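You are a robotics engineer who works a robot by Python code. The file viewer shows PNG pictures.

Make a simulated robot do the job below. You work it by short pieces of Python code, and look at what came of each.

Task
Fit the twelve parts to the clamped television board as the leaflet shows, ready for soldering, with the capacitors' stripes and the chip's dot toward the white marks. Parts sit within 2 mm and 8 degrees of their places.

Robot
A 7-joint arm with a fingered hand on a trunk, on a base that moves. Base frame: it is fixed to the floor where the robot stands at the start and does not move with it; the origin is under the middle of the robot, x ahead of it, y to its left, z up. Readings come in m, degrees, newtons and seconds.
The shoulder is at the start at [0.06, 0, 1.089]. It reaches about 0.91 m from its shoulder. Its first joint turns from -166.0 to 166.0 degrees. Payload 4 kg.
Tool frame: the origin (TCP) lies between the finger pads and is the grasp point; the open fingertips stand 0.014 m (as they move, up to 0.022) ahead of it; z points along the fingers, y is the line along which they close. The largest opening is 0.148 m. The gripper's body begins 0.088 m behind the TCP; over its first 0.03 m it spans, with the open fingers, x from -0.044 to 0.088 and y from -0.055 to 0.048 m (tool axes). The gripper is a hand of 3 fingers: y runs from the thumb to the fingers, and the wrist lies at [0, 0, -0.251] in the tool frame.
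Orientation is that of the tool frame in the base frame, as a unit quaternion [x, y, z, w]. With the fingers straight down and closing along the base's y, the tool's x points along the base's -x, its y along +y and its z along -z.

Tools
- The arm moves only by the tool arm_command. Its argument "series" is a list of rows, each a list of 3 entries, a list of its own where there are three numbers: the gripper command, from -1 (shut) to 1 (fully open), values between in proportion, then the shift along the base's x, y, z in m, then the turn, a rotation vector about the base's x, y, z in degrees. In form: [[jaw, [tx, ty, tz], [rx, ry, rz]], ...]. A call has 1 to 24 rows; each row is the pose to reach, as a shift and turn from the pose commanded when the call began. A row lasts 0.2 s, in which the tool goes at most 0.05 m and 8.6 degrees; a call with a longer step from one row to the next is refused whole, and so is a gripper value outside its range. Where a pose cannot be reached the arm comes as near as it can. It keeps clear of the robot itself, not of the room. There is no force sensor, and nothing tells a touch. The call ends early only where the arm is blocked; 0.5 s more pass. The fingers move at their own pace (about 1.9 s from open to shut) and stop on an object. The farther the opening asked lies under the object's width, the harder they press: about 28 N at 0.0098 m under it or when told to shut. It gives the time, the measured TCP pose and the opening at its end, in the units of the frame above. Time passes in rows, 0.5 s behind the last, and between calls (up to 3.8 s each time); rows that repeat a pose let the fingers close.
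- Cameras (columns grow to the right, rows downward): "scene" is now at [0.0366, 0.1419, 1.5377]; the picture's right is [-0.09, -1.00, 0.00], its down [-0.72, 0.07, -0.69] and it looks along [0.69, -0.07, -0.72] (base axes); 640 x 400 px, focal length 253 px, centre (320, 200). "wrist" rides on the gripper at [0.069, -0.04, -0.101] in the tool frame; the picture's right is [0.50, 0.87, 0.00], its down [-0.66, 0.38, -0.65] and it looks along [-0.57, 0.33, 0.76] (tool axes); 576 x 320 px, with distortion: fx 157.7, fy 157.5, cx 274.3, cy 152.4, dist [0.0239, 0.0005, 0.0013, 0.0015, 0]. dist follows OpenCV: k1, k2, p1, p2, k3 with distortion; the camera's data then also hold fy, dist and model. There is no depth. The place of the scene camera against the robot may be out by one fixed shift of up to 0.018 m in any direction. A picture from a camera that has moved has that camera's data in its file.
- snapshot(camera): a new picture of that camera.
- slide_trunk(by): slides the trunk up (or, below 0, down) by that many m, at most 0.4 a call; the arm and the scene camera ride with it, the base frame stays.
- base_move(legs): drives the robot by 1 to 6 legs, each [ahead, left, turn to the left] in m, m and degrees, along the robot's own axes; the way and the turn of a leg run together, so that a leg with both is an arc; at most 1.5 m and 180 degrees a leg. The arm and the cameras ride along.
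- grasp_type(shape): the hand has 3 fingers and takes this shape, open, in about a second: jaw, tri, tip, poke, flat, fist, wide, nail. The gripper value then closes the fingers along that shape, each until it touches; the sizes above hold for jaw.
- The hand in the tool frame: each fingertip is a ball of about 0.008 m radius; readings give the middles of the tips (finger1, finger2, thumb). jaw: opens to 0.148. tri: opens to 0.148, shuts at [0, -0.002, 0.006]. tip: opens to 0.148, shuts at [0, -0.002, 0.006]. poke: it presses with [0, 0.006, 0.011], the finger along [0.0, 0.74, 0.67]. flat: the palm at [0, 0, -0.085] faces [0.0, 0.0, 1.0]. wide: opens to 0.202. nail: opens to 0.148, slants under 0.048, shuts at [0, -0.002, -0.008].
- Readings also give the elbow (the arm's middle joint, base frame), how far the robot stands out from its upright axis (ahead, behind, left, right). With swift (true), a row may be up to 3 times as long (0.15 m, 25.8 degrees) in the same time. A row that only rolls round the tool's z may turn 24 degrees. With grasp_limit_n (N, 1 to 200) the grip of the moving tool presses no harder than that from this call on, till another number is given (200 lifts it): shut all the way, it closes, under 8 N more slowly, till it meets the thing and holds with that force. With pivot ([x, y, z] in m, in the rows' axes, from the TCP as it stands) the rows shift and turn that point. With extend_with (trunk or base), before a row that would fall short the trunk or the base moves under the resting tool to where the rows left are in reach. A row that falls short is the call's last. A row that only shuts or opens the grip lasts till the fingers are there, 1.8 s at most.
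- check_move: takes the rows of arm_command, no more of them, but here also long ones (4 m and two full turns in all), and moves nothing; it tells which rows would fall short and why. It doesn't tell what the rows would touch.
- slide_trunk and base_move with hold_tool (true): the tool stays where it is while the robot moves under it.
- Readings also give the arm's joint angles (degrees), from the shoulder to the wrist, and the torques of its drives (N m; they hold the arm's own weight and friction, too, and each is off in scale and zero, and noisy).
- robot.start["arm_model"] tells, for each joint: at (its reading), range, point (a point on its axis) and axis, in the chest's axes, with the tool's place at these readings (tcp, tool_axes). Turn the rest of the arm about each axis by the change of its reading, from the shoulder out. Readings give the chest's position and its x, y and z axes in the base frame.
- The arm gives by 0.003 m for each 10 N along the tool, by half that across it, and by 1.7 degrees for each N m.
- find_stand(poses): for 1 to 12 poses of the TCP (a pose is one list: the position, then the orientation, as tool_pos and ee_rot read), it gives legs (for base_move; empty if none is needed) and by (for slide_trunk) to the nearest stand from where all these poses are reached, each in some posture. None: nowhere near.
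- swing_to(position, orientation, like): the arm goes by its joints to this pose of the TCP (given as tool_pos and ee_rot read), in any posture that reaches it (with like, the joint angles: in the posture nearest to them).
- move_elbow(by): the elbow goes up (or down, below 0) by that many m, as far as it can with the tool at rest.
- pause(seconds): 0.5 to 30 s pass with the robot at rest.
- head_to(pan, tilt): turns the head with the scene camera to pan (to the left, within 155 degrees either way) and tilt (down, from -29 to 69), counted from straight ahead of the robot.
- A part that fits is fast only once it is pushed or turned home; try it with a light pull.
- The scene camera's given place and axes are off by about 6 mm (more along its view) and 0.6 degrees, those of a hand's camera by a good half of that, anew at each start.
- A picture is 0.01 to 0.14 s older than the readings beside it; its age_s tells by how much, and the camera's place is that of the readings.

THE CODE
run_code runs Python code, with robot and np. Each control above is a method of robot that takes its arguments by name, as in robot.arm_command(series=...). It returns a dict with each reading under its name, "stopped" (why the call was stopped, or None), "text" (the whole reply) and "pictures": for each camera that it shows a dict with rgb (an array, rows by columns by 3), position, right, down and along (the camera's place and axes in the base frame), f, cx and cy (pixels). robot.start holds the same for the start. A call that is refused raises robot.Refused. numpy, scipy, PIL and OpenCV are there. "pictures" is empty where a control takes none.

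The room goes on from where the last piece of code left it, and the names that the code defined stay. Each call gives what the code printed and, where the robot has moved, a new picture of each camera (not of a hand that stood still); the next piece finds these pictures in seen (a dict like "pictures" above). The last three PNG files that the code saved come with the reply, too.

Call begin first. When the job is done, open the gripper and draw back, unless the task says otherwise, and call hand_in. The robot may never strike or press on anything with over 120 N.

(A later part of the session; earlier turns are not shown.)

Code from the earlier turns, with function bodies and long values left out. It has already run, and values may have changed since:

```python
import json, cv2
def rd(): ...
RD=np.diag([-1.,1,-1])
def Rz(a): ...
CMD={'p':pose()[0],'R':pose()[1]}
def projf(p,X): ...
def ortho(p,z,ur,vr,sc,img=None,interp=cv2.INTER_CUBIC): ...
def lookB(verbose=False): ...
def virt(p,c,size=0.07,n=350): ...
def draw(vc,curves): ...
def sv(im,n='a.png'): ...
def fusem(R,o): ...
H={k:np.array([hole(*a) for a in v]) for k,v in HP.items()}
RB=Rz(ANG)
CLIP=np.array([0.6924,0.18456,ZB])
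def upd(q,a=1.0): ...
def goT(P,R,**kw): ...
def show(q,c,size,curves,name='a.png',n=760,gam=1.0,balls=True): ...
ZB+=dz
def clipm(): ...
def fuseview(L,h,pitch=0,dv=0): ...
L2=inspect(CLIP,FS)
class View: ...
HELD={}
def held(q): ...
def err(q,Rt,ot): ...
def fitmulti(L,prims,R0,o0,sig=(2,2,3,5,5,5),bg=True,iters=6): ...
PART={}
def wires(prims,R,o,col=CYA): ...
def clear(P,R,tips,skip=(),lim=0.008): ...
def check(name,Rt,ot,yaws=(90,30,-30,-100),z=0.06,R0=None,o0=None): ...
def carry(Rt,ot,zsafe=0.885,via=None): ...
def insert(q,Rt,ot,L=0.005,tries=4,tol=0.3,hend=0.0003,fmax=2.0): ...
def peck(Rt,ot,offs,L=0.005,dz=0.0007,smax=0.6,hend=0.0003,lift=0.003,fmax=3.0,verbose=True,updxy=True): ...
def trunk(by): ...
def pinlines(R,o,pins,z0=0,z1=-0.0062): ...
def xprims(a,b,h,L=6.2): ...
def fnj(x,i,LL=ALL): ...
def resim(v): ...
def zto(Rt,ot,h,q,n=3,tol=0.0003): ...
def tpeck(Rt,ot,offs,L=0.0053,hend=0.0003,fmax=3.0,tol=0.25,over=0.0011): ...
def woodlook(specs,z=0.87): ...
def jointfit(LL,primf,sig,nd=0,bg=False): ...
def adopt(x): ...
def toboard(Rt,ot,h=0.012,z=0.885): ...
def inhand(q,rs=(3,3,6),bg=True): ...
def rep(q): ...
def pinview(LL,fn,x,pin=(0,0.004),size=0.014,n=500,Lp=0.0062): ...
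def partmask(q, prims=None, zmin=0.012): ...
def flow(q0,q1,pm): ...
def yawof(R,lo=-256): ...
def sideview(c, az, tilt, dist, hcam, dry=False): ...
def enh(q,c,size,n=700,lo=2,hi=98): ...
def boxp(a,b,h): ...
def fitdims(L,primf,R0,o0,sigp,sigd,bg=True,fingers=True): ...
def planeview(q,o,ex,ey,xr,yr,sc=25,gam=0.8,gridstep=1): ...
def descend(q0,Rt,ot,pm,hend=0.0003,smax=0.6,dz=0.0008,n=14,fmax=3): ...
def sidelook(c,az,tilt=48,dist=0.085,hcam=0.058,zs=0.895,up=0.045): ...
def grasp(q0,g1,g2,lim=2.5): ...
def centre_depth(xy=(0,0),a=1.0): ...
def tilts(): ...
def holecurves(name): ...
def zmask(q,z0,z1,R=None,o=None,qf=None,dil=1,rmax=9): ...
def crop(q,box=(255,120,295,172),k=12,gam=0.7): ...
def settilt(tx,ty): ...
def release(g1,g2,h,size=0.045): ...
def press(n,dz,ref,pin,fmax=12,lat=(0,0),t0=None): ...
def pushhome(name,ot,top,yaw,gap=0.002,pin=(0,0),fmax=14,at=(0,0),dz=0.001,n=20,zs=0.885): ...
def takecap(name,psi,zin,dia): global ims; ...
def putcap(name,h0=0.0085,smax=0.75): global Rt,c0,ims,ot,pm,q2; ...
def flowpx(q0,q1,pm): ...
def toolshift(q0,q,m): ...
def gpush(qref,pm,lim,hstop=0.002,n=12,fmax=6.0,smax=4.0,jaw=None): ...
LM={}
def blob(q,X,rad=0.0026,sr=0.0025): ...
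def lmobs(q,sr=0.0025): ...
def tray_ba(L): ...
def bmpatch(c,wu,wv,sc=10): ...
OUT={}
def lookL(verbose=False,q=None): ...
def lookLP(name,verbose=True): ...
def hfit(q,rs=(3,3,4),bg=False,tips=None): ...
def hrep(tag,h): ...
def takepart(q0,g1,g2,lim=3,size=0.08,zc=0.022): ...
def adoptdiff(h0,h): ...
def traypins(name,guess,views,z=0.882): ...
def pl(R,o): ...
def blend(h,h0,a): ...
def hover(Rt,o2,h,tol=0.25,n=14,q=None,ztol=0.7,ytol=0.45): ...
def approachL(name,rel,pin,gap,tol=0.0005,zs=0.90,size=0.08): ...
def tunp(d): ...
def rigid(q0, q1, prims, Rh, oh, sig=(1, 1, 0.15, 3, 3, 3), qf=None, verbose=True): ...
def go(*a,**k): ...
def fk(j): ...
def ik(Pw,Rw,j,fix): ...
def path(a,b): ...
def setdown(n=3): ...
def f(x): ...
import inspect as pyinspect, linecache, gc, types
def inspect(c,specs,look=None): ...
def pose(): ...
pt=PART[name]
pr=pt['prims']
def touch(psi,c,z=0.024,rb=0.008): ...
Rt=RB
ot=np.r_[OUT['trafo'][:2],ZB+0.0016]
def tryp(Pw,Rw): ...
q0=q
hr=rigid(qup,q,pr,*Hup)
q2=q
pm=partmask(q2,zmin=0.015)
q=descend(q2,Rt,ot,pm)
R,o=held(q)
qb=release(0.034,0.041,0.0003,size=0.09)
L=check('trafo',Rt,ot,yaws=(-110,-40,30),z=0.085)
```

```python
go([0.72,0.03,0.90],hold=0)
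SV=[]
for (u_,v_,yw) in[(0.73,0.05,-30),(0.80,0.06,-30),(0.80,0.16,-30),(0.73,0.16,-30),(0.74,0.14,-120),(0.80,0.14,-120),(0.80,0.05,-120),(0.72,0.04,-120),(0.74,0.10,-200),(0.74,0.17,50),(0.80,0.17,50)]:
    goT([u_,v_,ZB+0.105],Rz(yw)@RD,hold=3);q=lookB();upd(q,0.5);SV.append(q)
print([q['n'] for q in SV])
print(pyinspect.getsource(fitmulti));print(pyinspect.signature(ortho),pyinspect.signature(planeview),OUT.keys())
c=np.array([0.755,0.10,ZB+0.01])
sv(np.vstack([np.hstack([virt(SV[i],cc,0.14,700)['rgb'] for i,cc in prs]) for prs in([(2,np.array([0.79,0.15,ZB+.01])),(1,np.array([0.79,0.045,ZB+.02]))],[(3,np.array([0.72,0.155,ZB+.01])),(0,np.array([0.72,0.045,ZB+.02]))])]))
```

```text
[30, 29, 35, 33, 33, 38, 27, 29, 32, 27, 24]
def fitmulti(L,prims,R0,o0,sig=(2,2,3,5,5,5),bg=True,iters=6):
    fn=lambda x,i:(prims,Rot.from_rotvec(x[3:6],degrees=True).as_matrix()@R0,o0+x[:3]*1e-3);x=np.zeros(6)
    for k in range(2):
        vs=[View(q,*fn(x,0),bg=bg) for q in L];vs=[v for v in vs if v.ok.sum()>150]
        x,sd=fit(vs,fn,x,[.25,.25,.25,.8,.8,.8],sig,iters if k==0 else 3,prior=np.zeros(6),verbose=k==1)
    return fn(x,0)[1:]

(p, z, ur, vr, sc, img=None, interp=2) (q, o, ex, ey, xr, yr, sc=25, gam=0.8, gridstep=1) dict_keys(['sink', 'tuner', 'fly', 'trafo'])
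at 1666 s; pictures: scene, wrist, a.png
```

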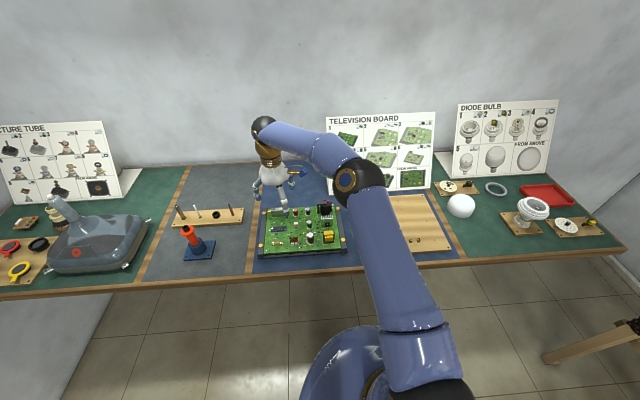

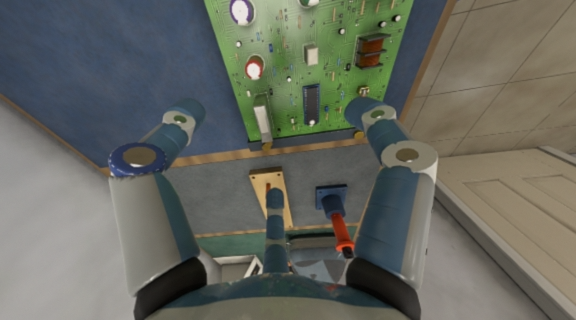

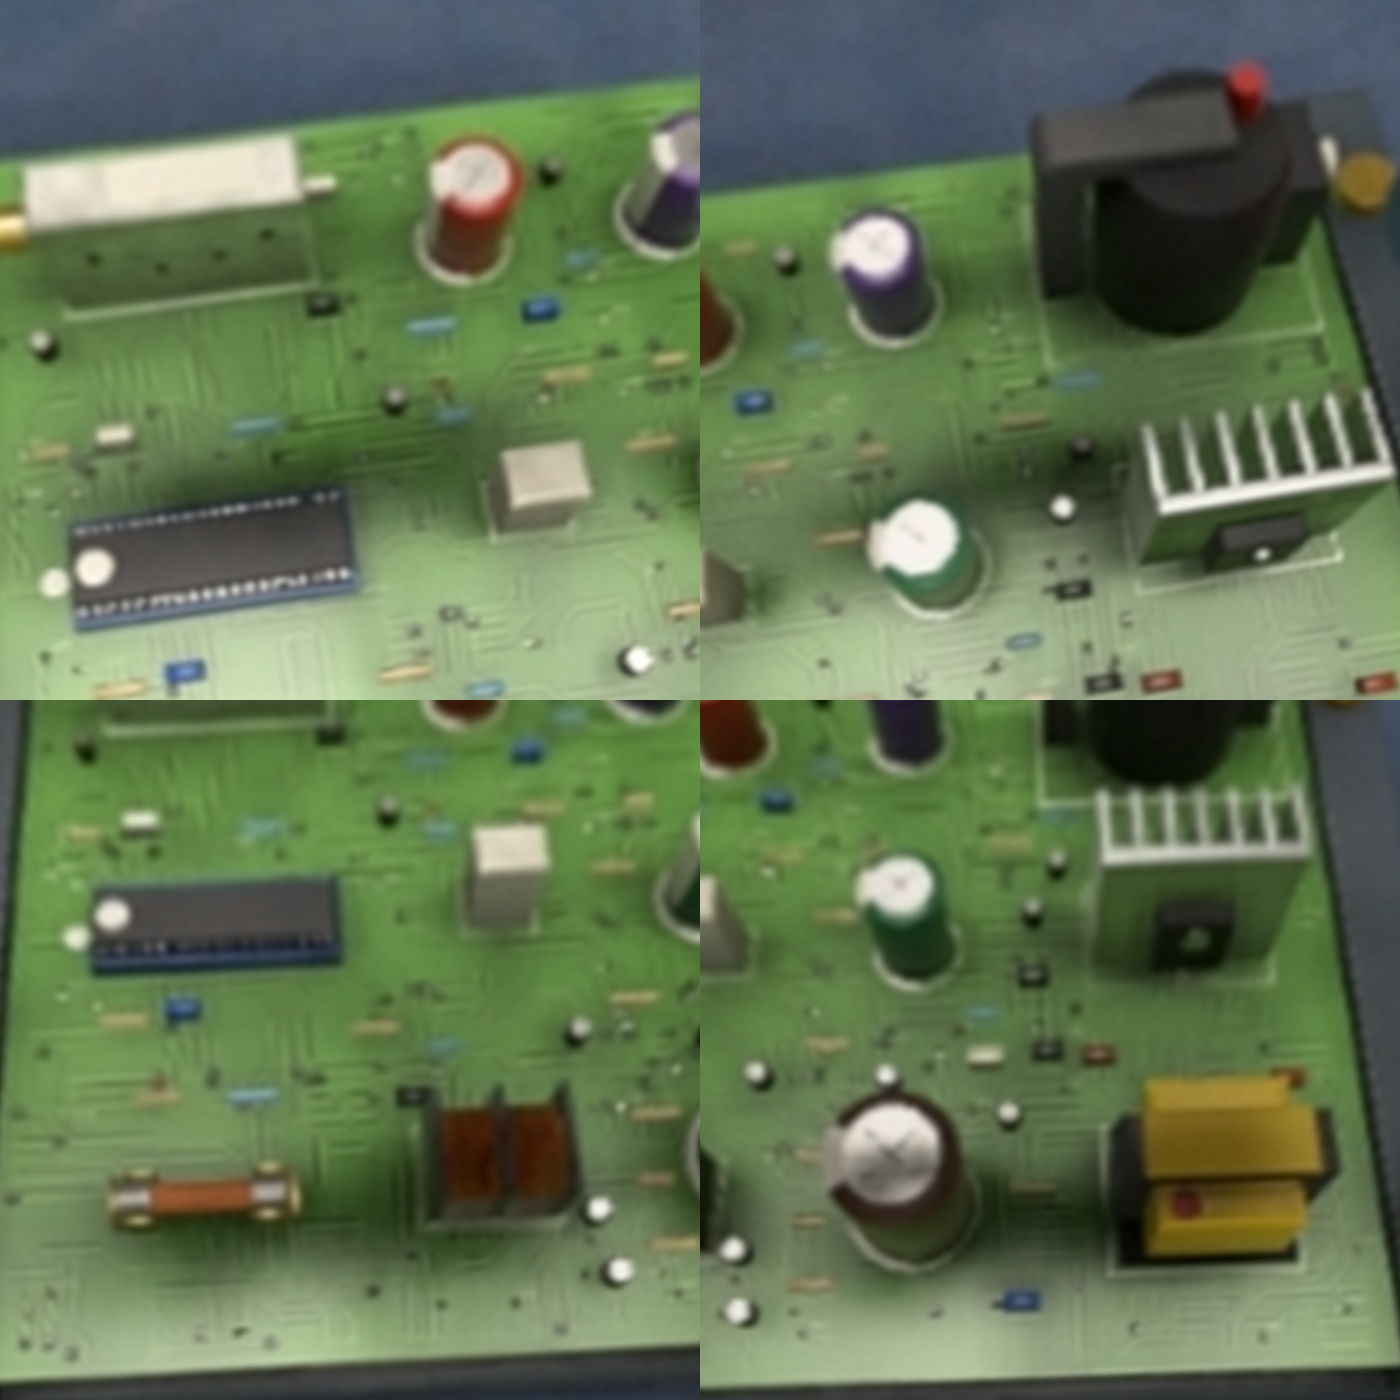

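```python
for k_,p_ in PART.items():
    if k_ in('cans','fuse','chip'): continue
    Lk=sorted(SV,key=lambda q:np.linalg.norm(q['position']-p_['o']))[:5]
    try:
        R_,o_=fitmulti(Lk,p_['prims'],p_['R'],p_['o'])
        hc_=np.mean(H[k_],0) if k_ not in OUT else OUT[k_]
        print('==',k_,'vs last',((o_-p_['o'])*1e3).round(2),'vs place xy',((o_-hc_)[:2]*1e3).round(2),'h',round((o_[2]-ZB)*1e3,2),'tray seat',round(p_.get('seat',0)*1e3,2),'tilt',round(np.degrees(np.arccos(R_[2,2])),1),'yaw',round(np.degrees(np.arctan2(*(RB.T@R_)[[1,0],0])),1))
    except Exception as e: print(k_,repr(e))
ims=[]
for k_,i in(('red',5),('purple',6),('green',7),('big',7)):
    ims.append(virt(SV[i],PART[k_]['o']+[0,0.003,0.014],0.065,380)['rgb'])
ims2=[virt(SV[3],PART['chip']['o']+[0,0,0],0.075,380)['rgb'],virt(SV[4],PART['chip']['o'],0.075,380)['rgb'],virt(SV[3],PART['fuse']['o']+[0,0,0.006],0.05,380)['rgb'],virt(SV[9],PART['fuse']['o']+[0,0,0.006],0.05,380)['rgb']]
# leaflet's panel from the picture taken over the tray
lf=cv2.resize(np.ascontiguousarray(np.rot90(q0['rgb'][0:165,360:540],1)),None,fx=4.2,fy=4.2,interpolation=cv2.INTER_CUBIC)
sv(np.vstack([np.hstack(ims),np.hstack(ims2)]));sv(lf,'b.png')
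```

```text
fit [ 0.07 -0.5  -0.05 -1.37 -0.56 -0.19] sd [0.09 0.12 0.19 0.34 0.36 0.22] rms 6.96 it 2
== choke vs last [ 0.07 -0.5  -0.05] vs place xy [ 0.15 -0.24] h 2.48 tray seat 2.44 tilt 0.8 yaw -179.8
fit [ 0.35 -0.17 -0.35 -0.76 -0.44  0.23] sd [0.1  0.12 0.11 0.31 0.25 0.24] rms 7.19 it 1
== xtal vs last [ 0.35 -0.17 -0.35] vs place xy [0.04 0.23] h 0.96 tray seat 1.16 tilt 0.8 yaw -0.2
fit [-0.26 -0.15 -0.32 -0.2   0.66 -1.07] sd [0.06 0.07 0.07 0.16 0.14 0.38] rms 8.68 it 1
== red vs last [-0.26 -0.15 -0.32] vs place xy [-0.16 -0.06] h 1.5 tray seat 1.49 tilt 0.5 yaw -1.4
fit [-0.16 -0.19 -0.03 -0.45  0.42  0.52] sd [0.06 0.07 0.07 0.16 0.14 0.39] rms 8.71 it 2
== purple vs last [-0.16 -0.19 -0.03] vs place xy [-0.17  0.07] h 1.53 tray seat 1.54 tilt 0.6 yaw -0.5
fit [-0.07  0.    0.37 -0.18  0.23  0.24] sd [0.07 0.08 0.09 0.19 0.16 0.39] rms 7.28 it 1
== green vs last [-0.07  0.    0.37] vs place xy [-0.12  0.8 ] h 2.29 tray seat 1.64 tilt 0.8 yaw 0.2
fit [ 0.33 -0.15  0.16 -0.41 -0.35  0.38] sd [0.05 0.08 0.07 0.16 0.1  0.24] rms 9.22 it 1
== big vs last [ 0.33 -0.15  0.16] vs place xy [ 0.38 -0.04] h 2.94 tray seat 2.52 tilt 1.0 yaw 0.0
sink error("OpenCV(4.12.0) /io/opencv/modules/calib3d/src/undistort.dispatch.cpp:347: error: (-215:Assertion failed) CV_IS_MAT(_src) && CV_IS_MAT(_dst) && (_src->rows == 1 || _src->cols == 1) && (_dst->rows == 1 || _dst->cols == 1) && _src->cols + _src->rows - 1 == _dst->rows + _dst->cols - 1 && (CV_MAT_TYPE(_src->type) == CV_32FC2 || CV_MAT_TYPE(_src->type) == CV_64FC2) && (CV_MAT_TYPE(_dst->type) == CV_32FC2 || CV_MAT_TYPE(_dst->type) == CV_64FC2) in function 'cvUndistortPointsInternal'\n")
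tuner error("OpenCV(4.12.0) /io/opencv/modules/calib3d/src/undistort.dispatch.cpp:347: error: (-215:Assertion failed) CV_IS_MAT(_src) && CV_IS_MAT(_dst) && (_src->rows == 1 || _src->cols == 1) && (_dst->rows == 1 || _dst->cols == 1) && _src->cols + _src->rows - 1 == _dst->rows + _dst->cols - 1 && (CV_MAT_TYPE(_src->type) == CV_32FC2 || CV_MAT_TYPE(_src->type) == CV_64FC2) && (CV_MAT_TYPE(_dst->type) == CV_32FC2 || CV_MAT_TYPE(_dst->type) == CV_64FC2) in function 'cvUndistortPointsInternal'\n")
trafo error("OpenCV(4.12.0) /io/opencv/modules/calib3d/src/undistort.dispatch.cpp:347: error: (-215:Assertion failed) CV_IS_MAT(_src) && CV_IS_MAT(_dst) && (_src->rows == 1 || _src->cols == 1) && (_dst->rows == 1 || _dst->cols == 1) && _src->cols + _src->rows - 1 == _dst->rows + _dst->cols - 1 && (CV_MAT_TYPE(_src->type) == CV_32FC2 || CV_MAT_TYPE(_src->type) == CV_64FC2) && (CV_MAT_TYPE(_dst->type) == CV_32FC2 || CV_MAT_TYPE(_dst->type) == CV_64FC2) in function 'cvUndistortPointsInternal'\n")
fly error("OpenCV(4.12.0) /io/opencv/modules/calib3d/src/undistort.dispatch.cpp:347: error: (-215:Assertion failed) CV_IS_MAT(_src) && CV_IS_MAT(_dst) && (_src->rows == 1 || _src->cols == 1) && (_dst->rows == 1 || _dst->cols == 1) && _src->cols + _src->rows - 1 == _dst->rows + _dst->cols - 1 && (CV_MAT_TYPE(_src->type) == CV_32FC2 || CV_MAT_TYPE(_src->type) == CV_64FC2) && (CV_MAT_TYPE(_dst->type) == CV_32FC2 || CV_MAT_TYPE(_dst->type) == CV_64FC2) in function 'cvUndistortPointsInternal'\n")
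at 1666 s; pictures: a.png, b.png
```

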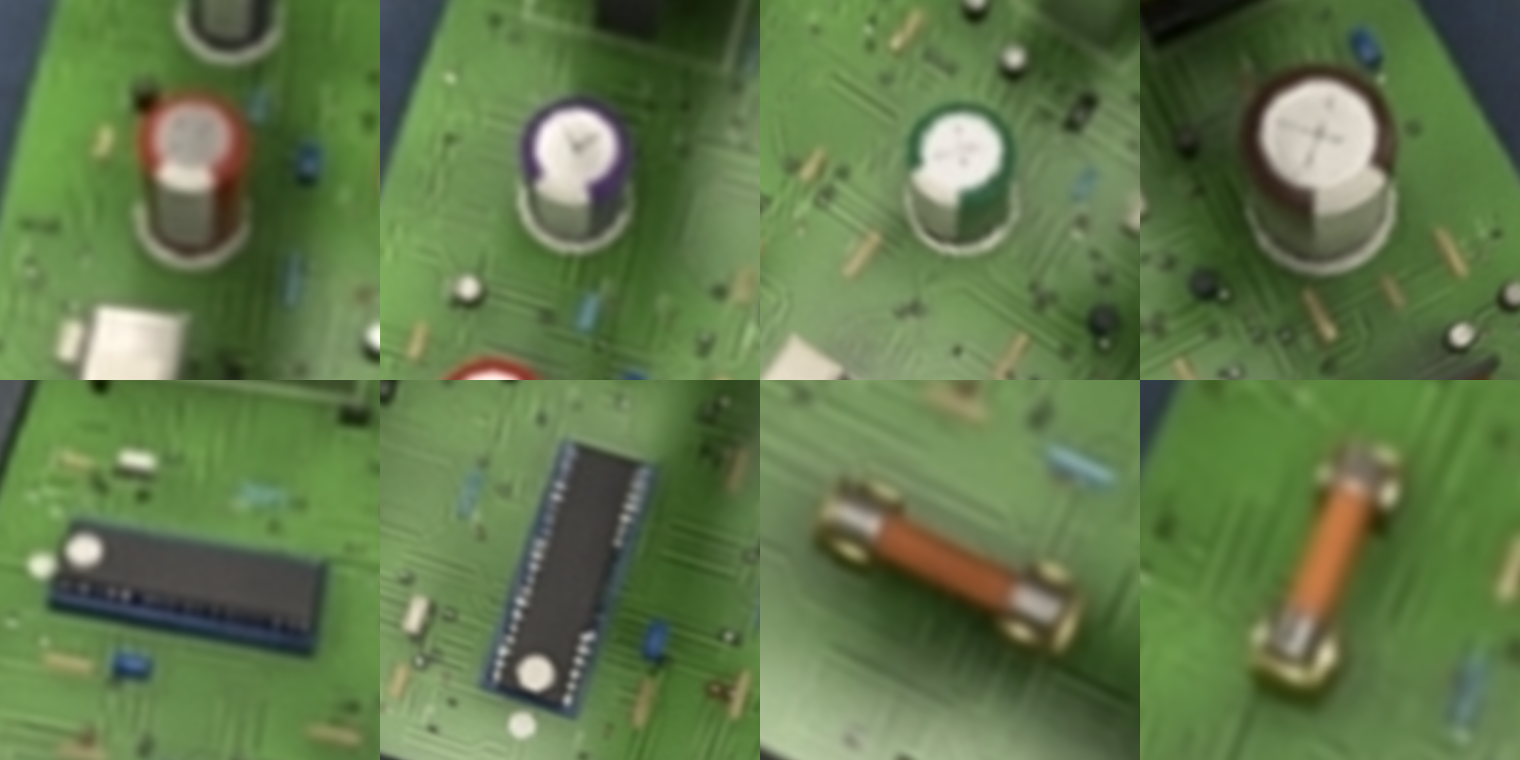

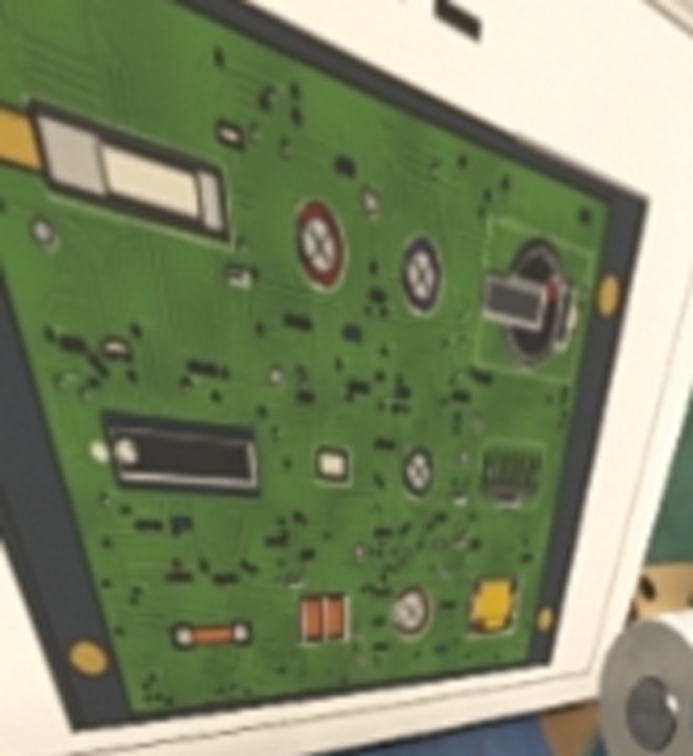

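```python
def sees(q,X):
    d=X-q['position'];t=(X-q['P'])@q['R'];u=projf(q,X[None])[0]
    return d@q['along']>0.02 and 200<u[0]<350 and 25<u[1]<175
for k_ in('sink','tuner','fly','trafo','chip'):
    p_=PART[k_];Lk=[q for q in SV+L if sees(q,p_['o']+[0,0,0.015])];Lk=sorted(Lk,key=lambda q:np.linalg.norm(q['position']-p_['o']))[:5]
    try:
        R_,o_=fitmulti(Lk,p_['prims'],p_['R'],p_['o'])
        print('==',k_,len(Lk),'vs last',((o_-p_['o'])*1e3).round(2),'vs place xy',((o_-OUT[k_])[:2]*1e3).round(2) if k_ in OUT else '','h',round((o_[2]-ZB)*1e3,2),'tray seat',round(p_.get('seat',0)*1e3,2),'tilt',round(np.degrees(np.arccos(R_[2,2])),1),'yaw',round(np.degrees(np.arctan2(*(RB.T@R_)[[1,0],0])),1))
    except Exception as e: print(k_,len(Lk),repr(e)[:100])
import re
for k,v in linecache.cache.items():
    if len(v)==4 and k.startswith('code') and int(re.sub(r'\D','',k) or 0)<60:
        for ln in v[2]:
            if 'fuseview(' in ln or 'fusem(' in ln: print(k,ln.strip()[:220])
print(PART['fuse'])
```

```text
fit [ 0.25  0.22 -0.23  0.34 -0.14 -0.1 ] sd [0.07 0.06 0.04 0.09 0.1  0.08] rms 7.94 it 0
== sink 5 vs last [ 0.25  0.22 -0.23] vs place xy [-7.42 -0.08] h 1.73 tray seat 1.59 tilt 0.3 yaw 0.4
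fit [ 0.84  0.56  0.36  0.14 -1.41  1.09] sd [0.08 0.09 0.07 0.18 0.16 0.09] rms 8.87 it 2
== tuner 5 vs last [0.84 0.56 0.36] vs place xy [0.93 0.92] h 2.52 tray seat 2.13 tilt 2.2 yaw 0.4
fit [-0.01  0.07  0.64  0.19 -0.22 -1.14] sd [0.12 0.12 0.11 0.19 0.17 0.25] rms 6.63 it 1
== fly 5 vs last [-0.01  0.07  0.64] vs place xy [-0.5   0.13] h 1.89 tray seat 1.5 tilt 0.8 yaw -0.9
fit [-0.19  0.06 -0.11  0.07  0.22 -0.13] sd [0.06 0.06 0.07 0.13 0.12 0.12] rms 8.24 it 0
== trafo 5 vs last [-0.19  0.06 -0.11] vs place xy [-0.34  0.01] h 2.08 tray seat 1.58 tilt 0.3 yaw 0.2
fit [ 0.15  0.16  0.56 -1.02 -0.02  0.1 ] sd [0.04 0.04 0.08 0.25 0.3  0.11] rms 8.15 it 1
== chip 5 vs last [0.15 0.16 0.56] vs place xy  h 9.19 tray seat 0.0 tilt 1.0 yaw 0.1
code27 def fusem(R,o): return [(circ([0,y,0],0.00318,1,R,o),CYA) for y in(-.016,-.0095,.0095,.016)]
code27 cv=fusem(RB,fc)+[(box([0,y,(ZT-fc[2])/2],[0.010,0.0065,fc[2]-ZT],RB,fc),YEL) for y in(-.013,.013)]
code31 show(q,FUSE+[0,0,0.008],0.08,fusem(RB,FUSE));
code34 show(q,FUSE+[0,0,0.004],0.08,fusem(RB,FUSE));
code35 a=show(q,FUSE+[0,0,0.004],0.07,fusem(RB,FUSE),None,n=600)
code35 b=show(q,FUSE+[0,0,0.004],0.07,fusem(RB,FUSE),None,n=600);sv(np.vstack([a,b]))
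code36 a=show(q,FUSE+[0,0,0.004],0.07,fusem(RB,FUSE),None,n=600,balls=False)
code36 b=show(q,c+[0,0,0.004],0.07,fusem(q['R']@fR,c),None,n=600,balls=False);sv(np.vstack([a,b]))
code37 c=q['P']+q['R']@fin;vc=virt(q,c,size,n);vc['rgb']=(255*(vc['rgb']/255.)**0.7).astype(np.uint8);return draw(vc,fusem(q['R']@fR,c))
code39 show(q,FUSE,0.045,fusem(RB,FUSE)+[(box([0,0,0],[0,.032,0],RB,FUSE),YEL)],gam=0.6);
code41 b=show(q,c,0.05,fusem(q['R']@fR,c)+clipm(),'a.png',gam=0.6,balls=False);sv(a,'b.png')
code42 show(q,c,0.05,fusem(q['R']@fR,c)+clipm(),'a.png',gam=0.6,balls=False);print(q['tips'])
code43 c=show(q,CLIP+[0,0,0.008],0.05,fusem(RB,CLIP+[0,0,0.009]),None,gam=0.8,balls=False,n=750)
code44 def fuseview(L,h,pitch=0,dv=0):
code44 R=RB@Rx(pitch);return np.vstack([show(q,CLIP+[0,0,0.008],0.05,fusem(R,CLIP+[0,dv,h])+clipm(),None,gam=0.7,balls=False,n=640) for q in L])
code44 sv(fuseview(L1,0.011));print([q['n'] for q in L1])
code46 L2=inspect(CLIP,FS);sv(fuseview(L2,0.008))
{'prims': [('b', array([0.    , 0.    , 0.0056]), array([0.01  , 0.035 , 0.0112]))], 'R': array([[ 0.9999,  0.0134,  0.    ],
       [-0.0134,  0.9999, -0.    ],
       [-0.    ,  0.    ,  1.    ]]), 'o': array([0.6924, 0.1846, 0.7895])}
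at 1666 s; pictures: none, as the robot has not moved
```

```python
for k_ in('sink','tuner'):
    p_=PART[k_];R0t,o0t=p_['tray'] if 'tray2' not in p_ else p_['tray2']
    pn=p_.get('pins');pn=np.array([np.r_[((LM[k_,i]-o0t)@R0t)[:2],0] for i in range(3)]) if pn is None else np.array(pn)
    if pn.shape[1]==2: pn=np.c_[pn,np.zeros(len(pn))]
    if np.abs(pn).max()>1: pn=pn*1e-3
    W=p_['o']+pn@p_['R'].T
    print(k_,(pn*1e3).round(1).tolist(),[round(min(np.linalg.norm((w-h_)[:2]) for h_ in H[k_])*1e3,2) for w in W])
def ov(q,c,size,cv): 
    im=show(q,c,size,cv,name=None,n=380,gam=0.8,balls=False);return np.vstack([im[:,:380],im[:,380:]])
pS,pT=PART['sink'],PART['tuner']
sv(np.hstack([ov(SV[0],pS['o']+[0,0,0.02],0.08,wires(pS['prims'],pS['R'],pS['o'])),ov(SV[2],pT['o']+[0,0,0.012],0.08,wires(pT['prims'],pT['R'],pT['o'])),ov(SV[10],pT['o']+[0,0,0.012],0.08,wires(pT['prims'],pT['R'],pT['o'])),ov(SV[9],CLIP+[0,0,0.008],0.05,fusem(RB,CLIP+[0,0,0.008])+clipm())]))
sv(fuseview(L2,0.008),'b.png')
```

```text
sink [[9.5, 15.9, 0.0], [9.4, -16.0, 0.0], [-3.0, -0.0, 0.0]] [np.float64(0.57), np.float64(0.35), np.float64(0.57)]
tuner [[0.1, 22.2, 0.0], [0.1, -12.8, 0.0], [0.1, -23.8, 0.0]] [np.float64(0.66), np.float64(0.47), np.float64(0.51)]
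at 1666 s; pictures: a.png, b.png
```

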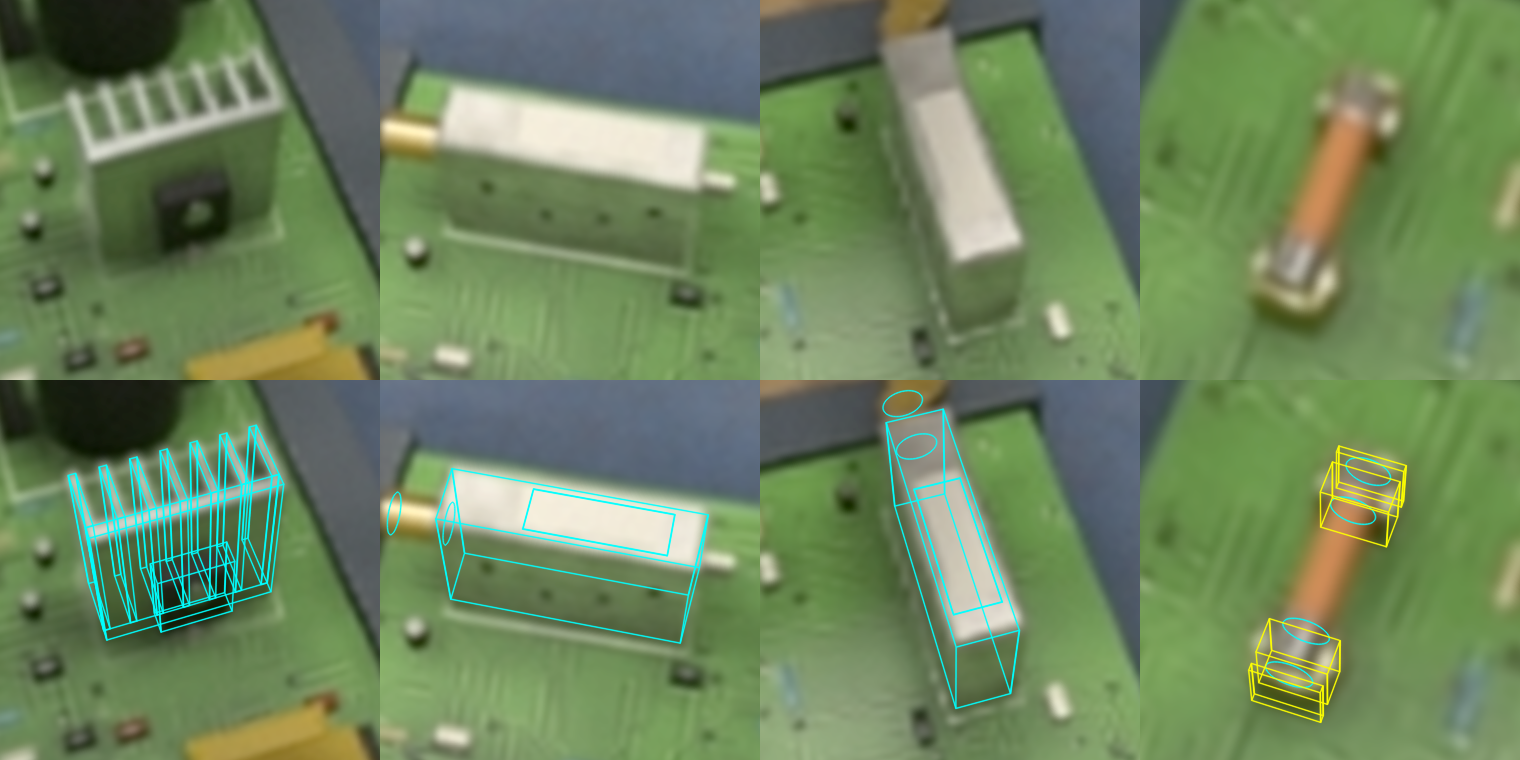

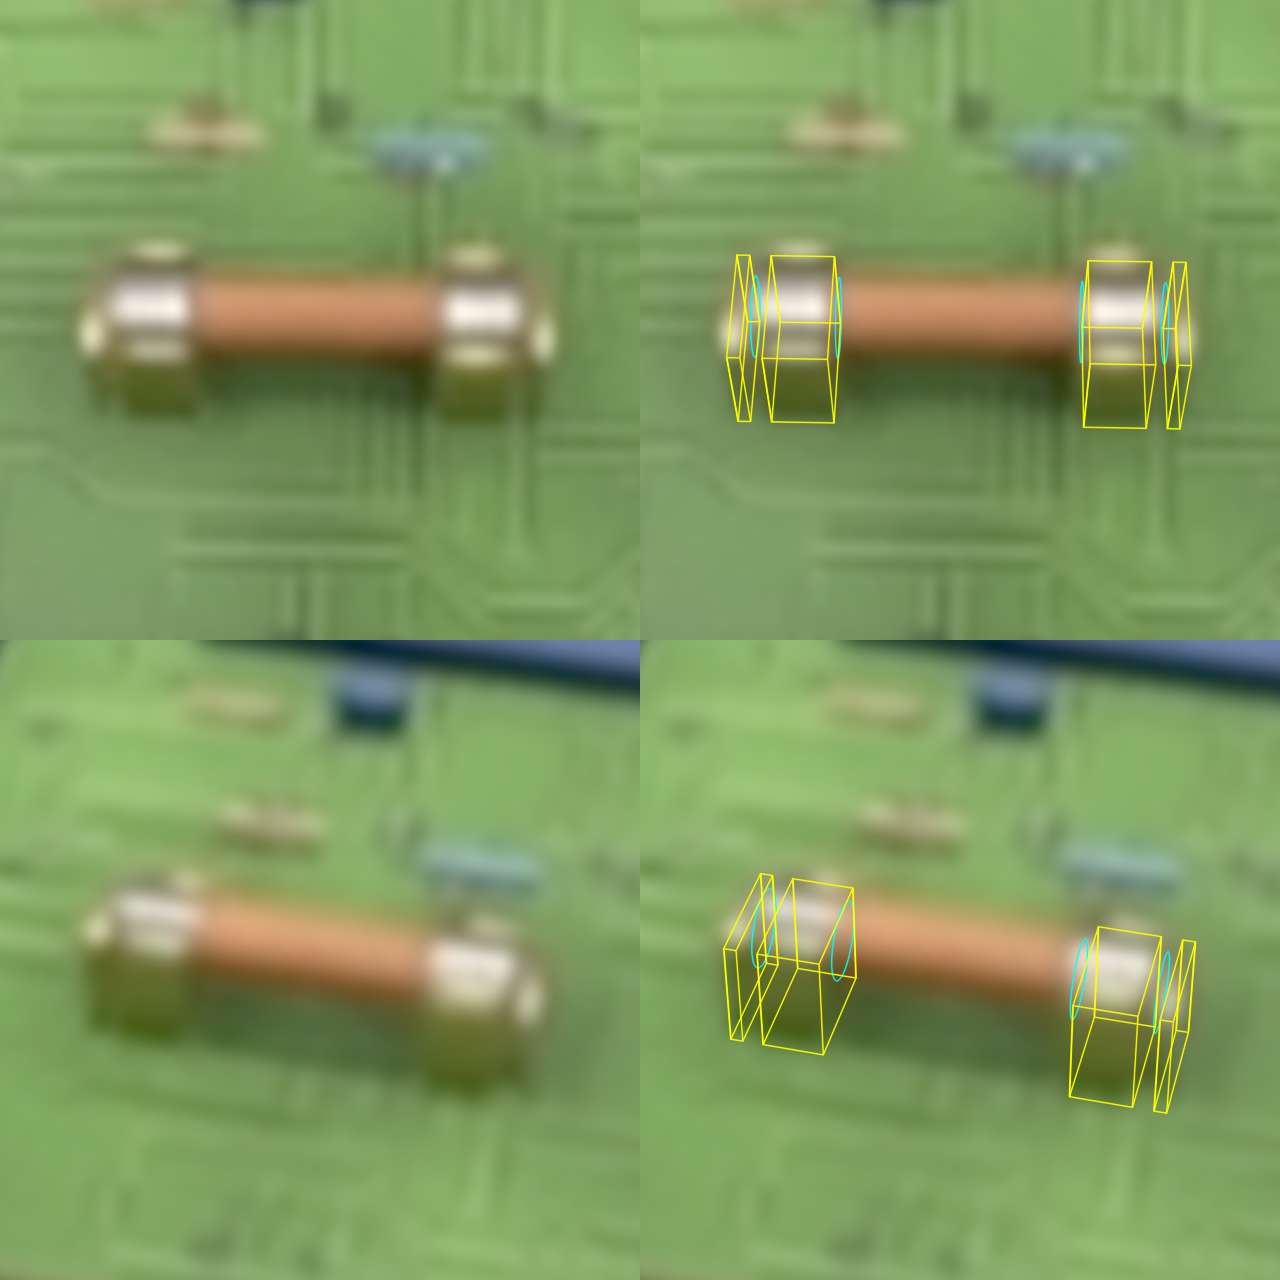

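```python
go([0.76,0.15,0.95],Rz(-30)@RD,hold=0)
go([0.74,0.10,0.985],Rz(-30)@RD,jaw=1.0,hold=4,grasp_limit_n=200)
qf=lookB()
go([0.58,-0.10,1.02],Rz(-30)@RD,hold=3)
print(rd()['finger_gap'],rd()['tool_pos'],rd()['joint angles'])
s_=robot.snapshot(camera='scene')['pictures']['scene']['rgb']
sv(np.hstack([virt(qf,np.array([0.755,0.10,ZB+0.01]),0.28,750)['rgb'],cv2.resize(s_[150:300,230:380],(750,750),interpolation=cv2.INTER_CUBIC)]))
```

```text
0.1475 [0.5798, 0.072, 1.0204] [46.7, 1.6, 42.4, 116.1, -1.4, 62.7, -63.6]
at 1672 s; pictures: scene, wrist, a.png
```

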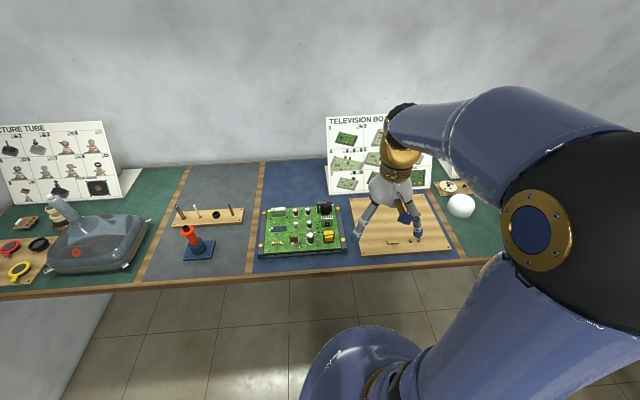

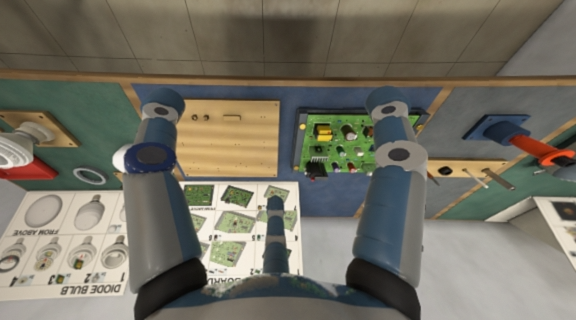

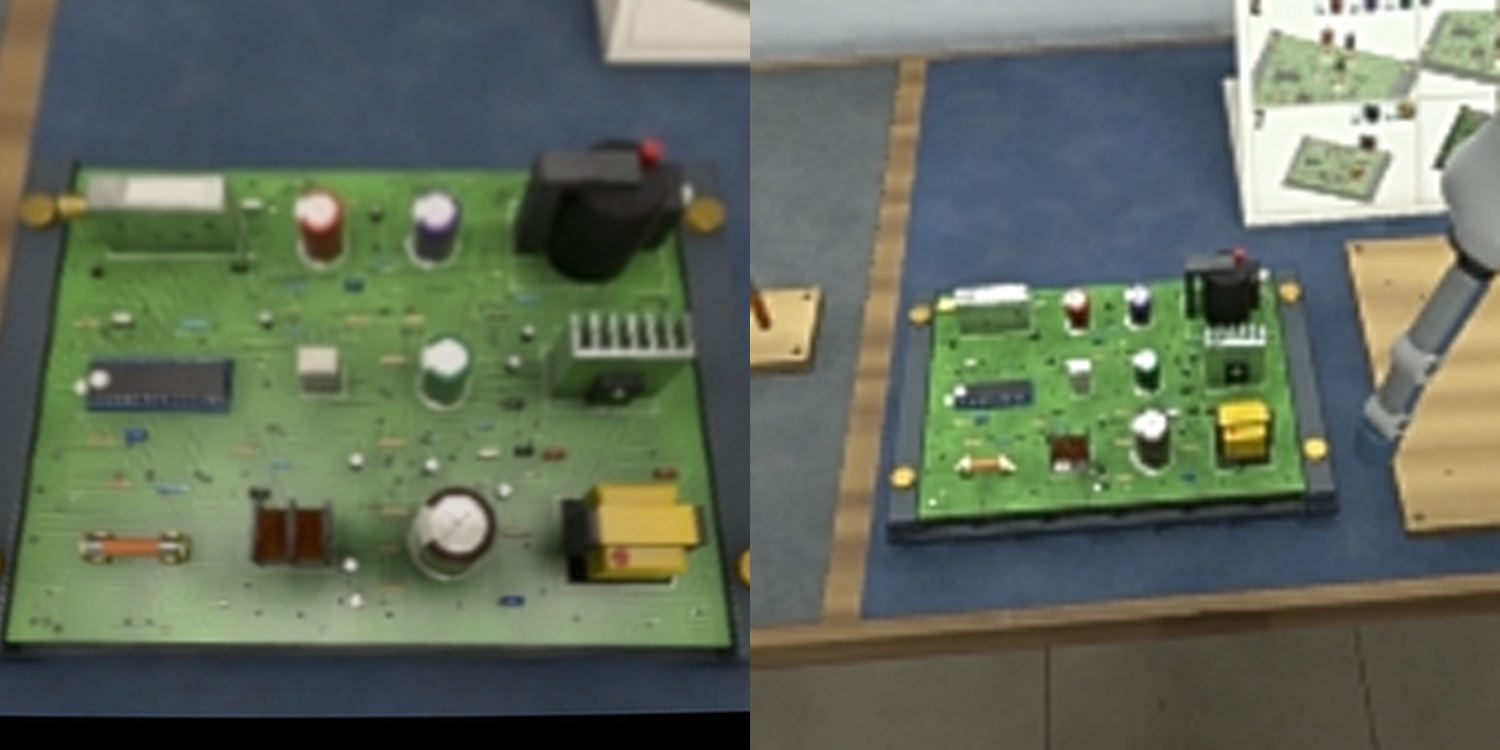

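Request:
hand_in()

```text
Handed in.
```

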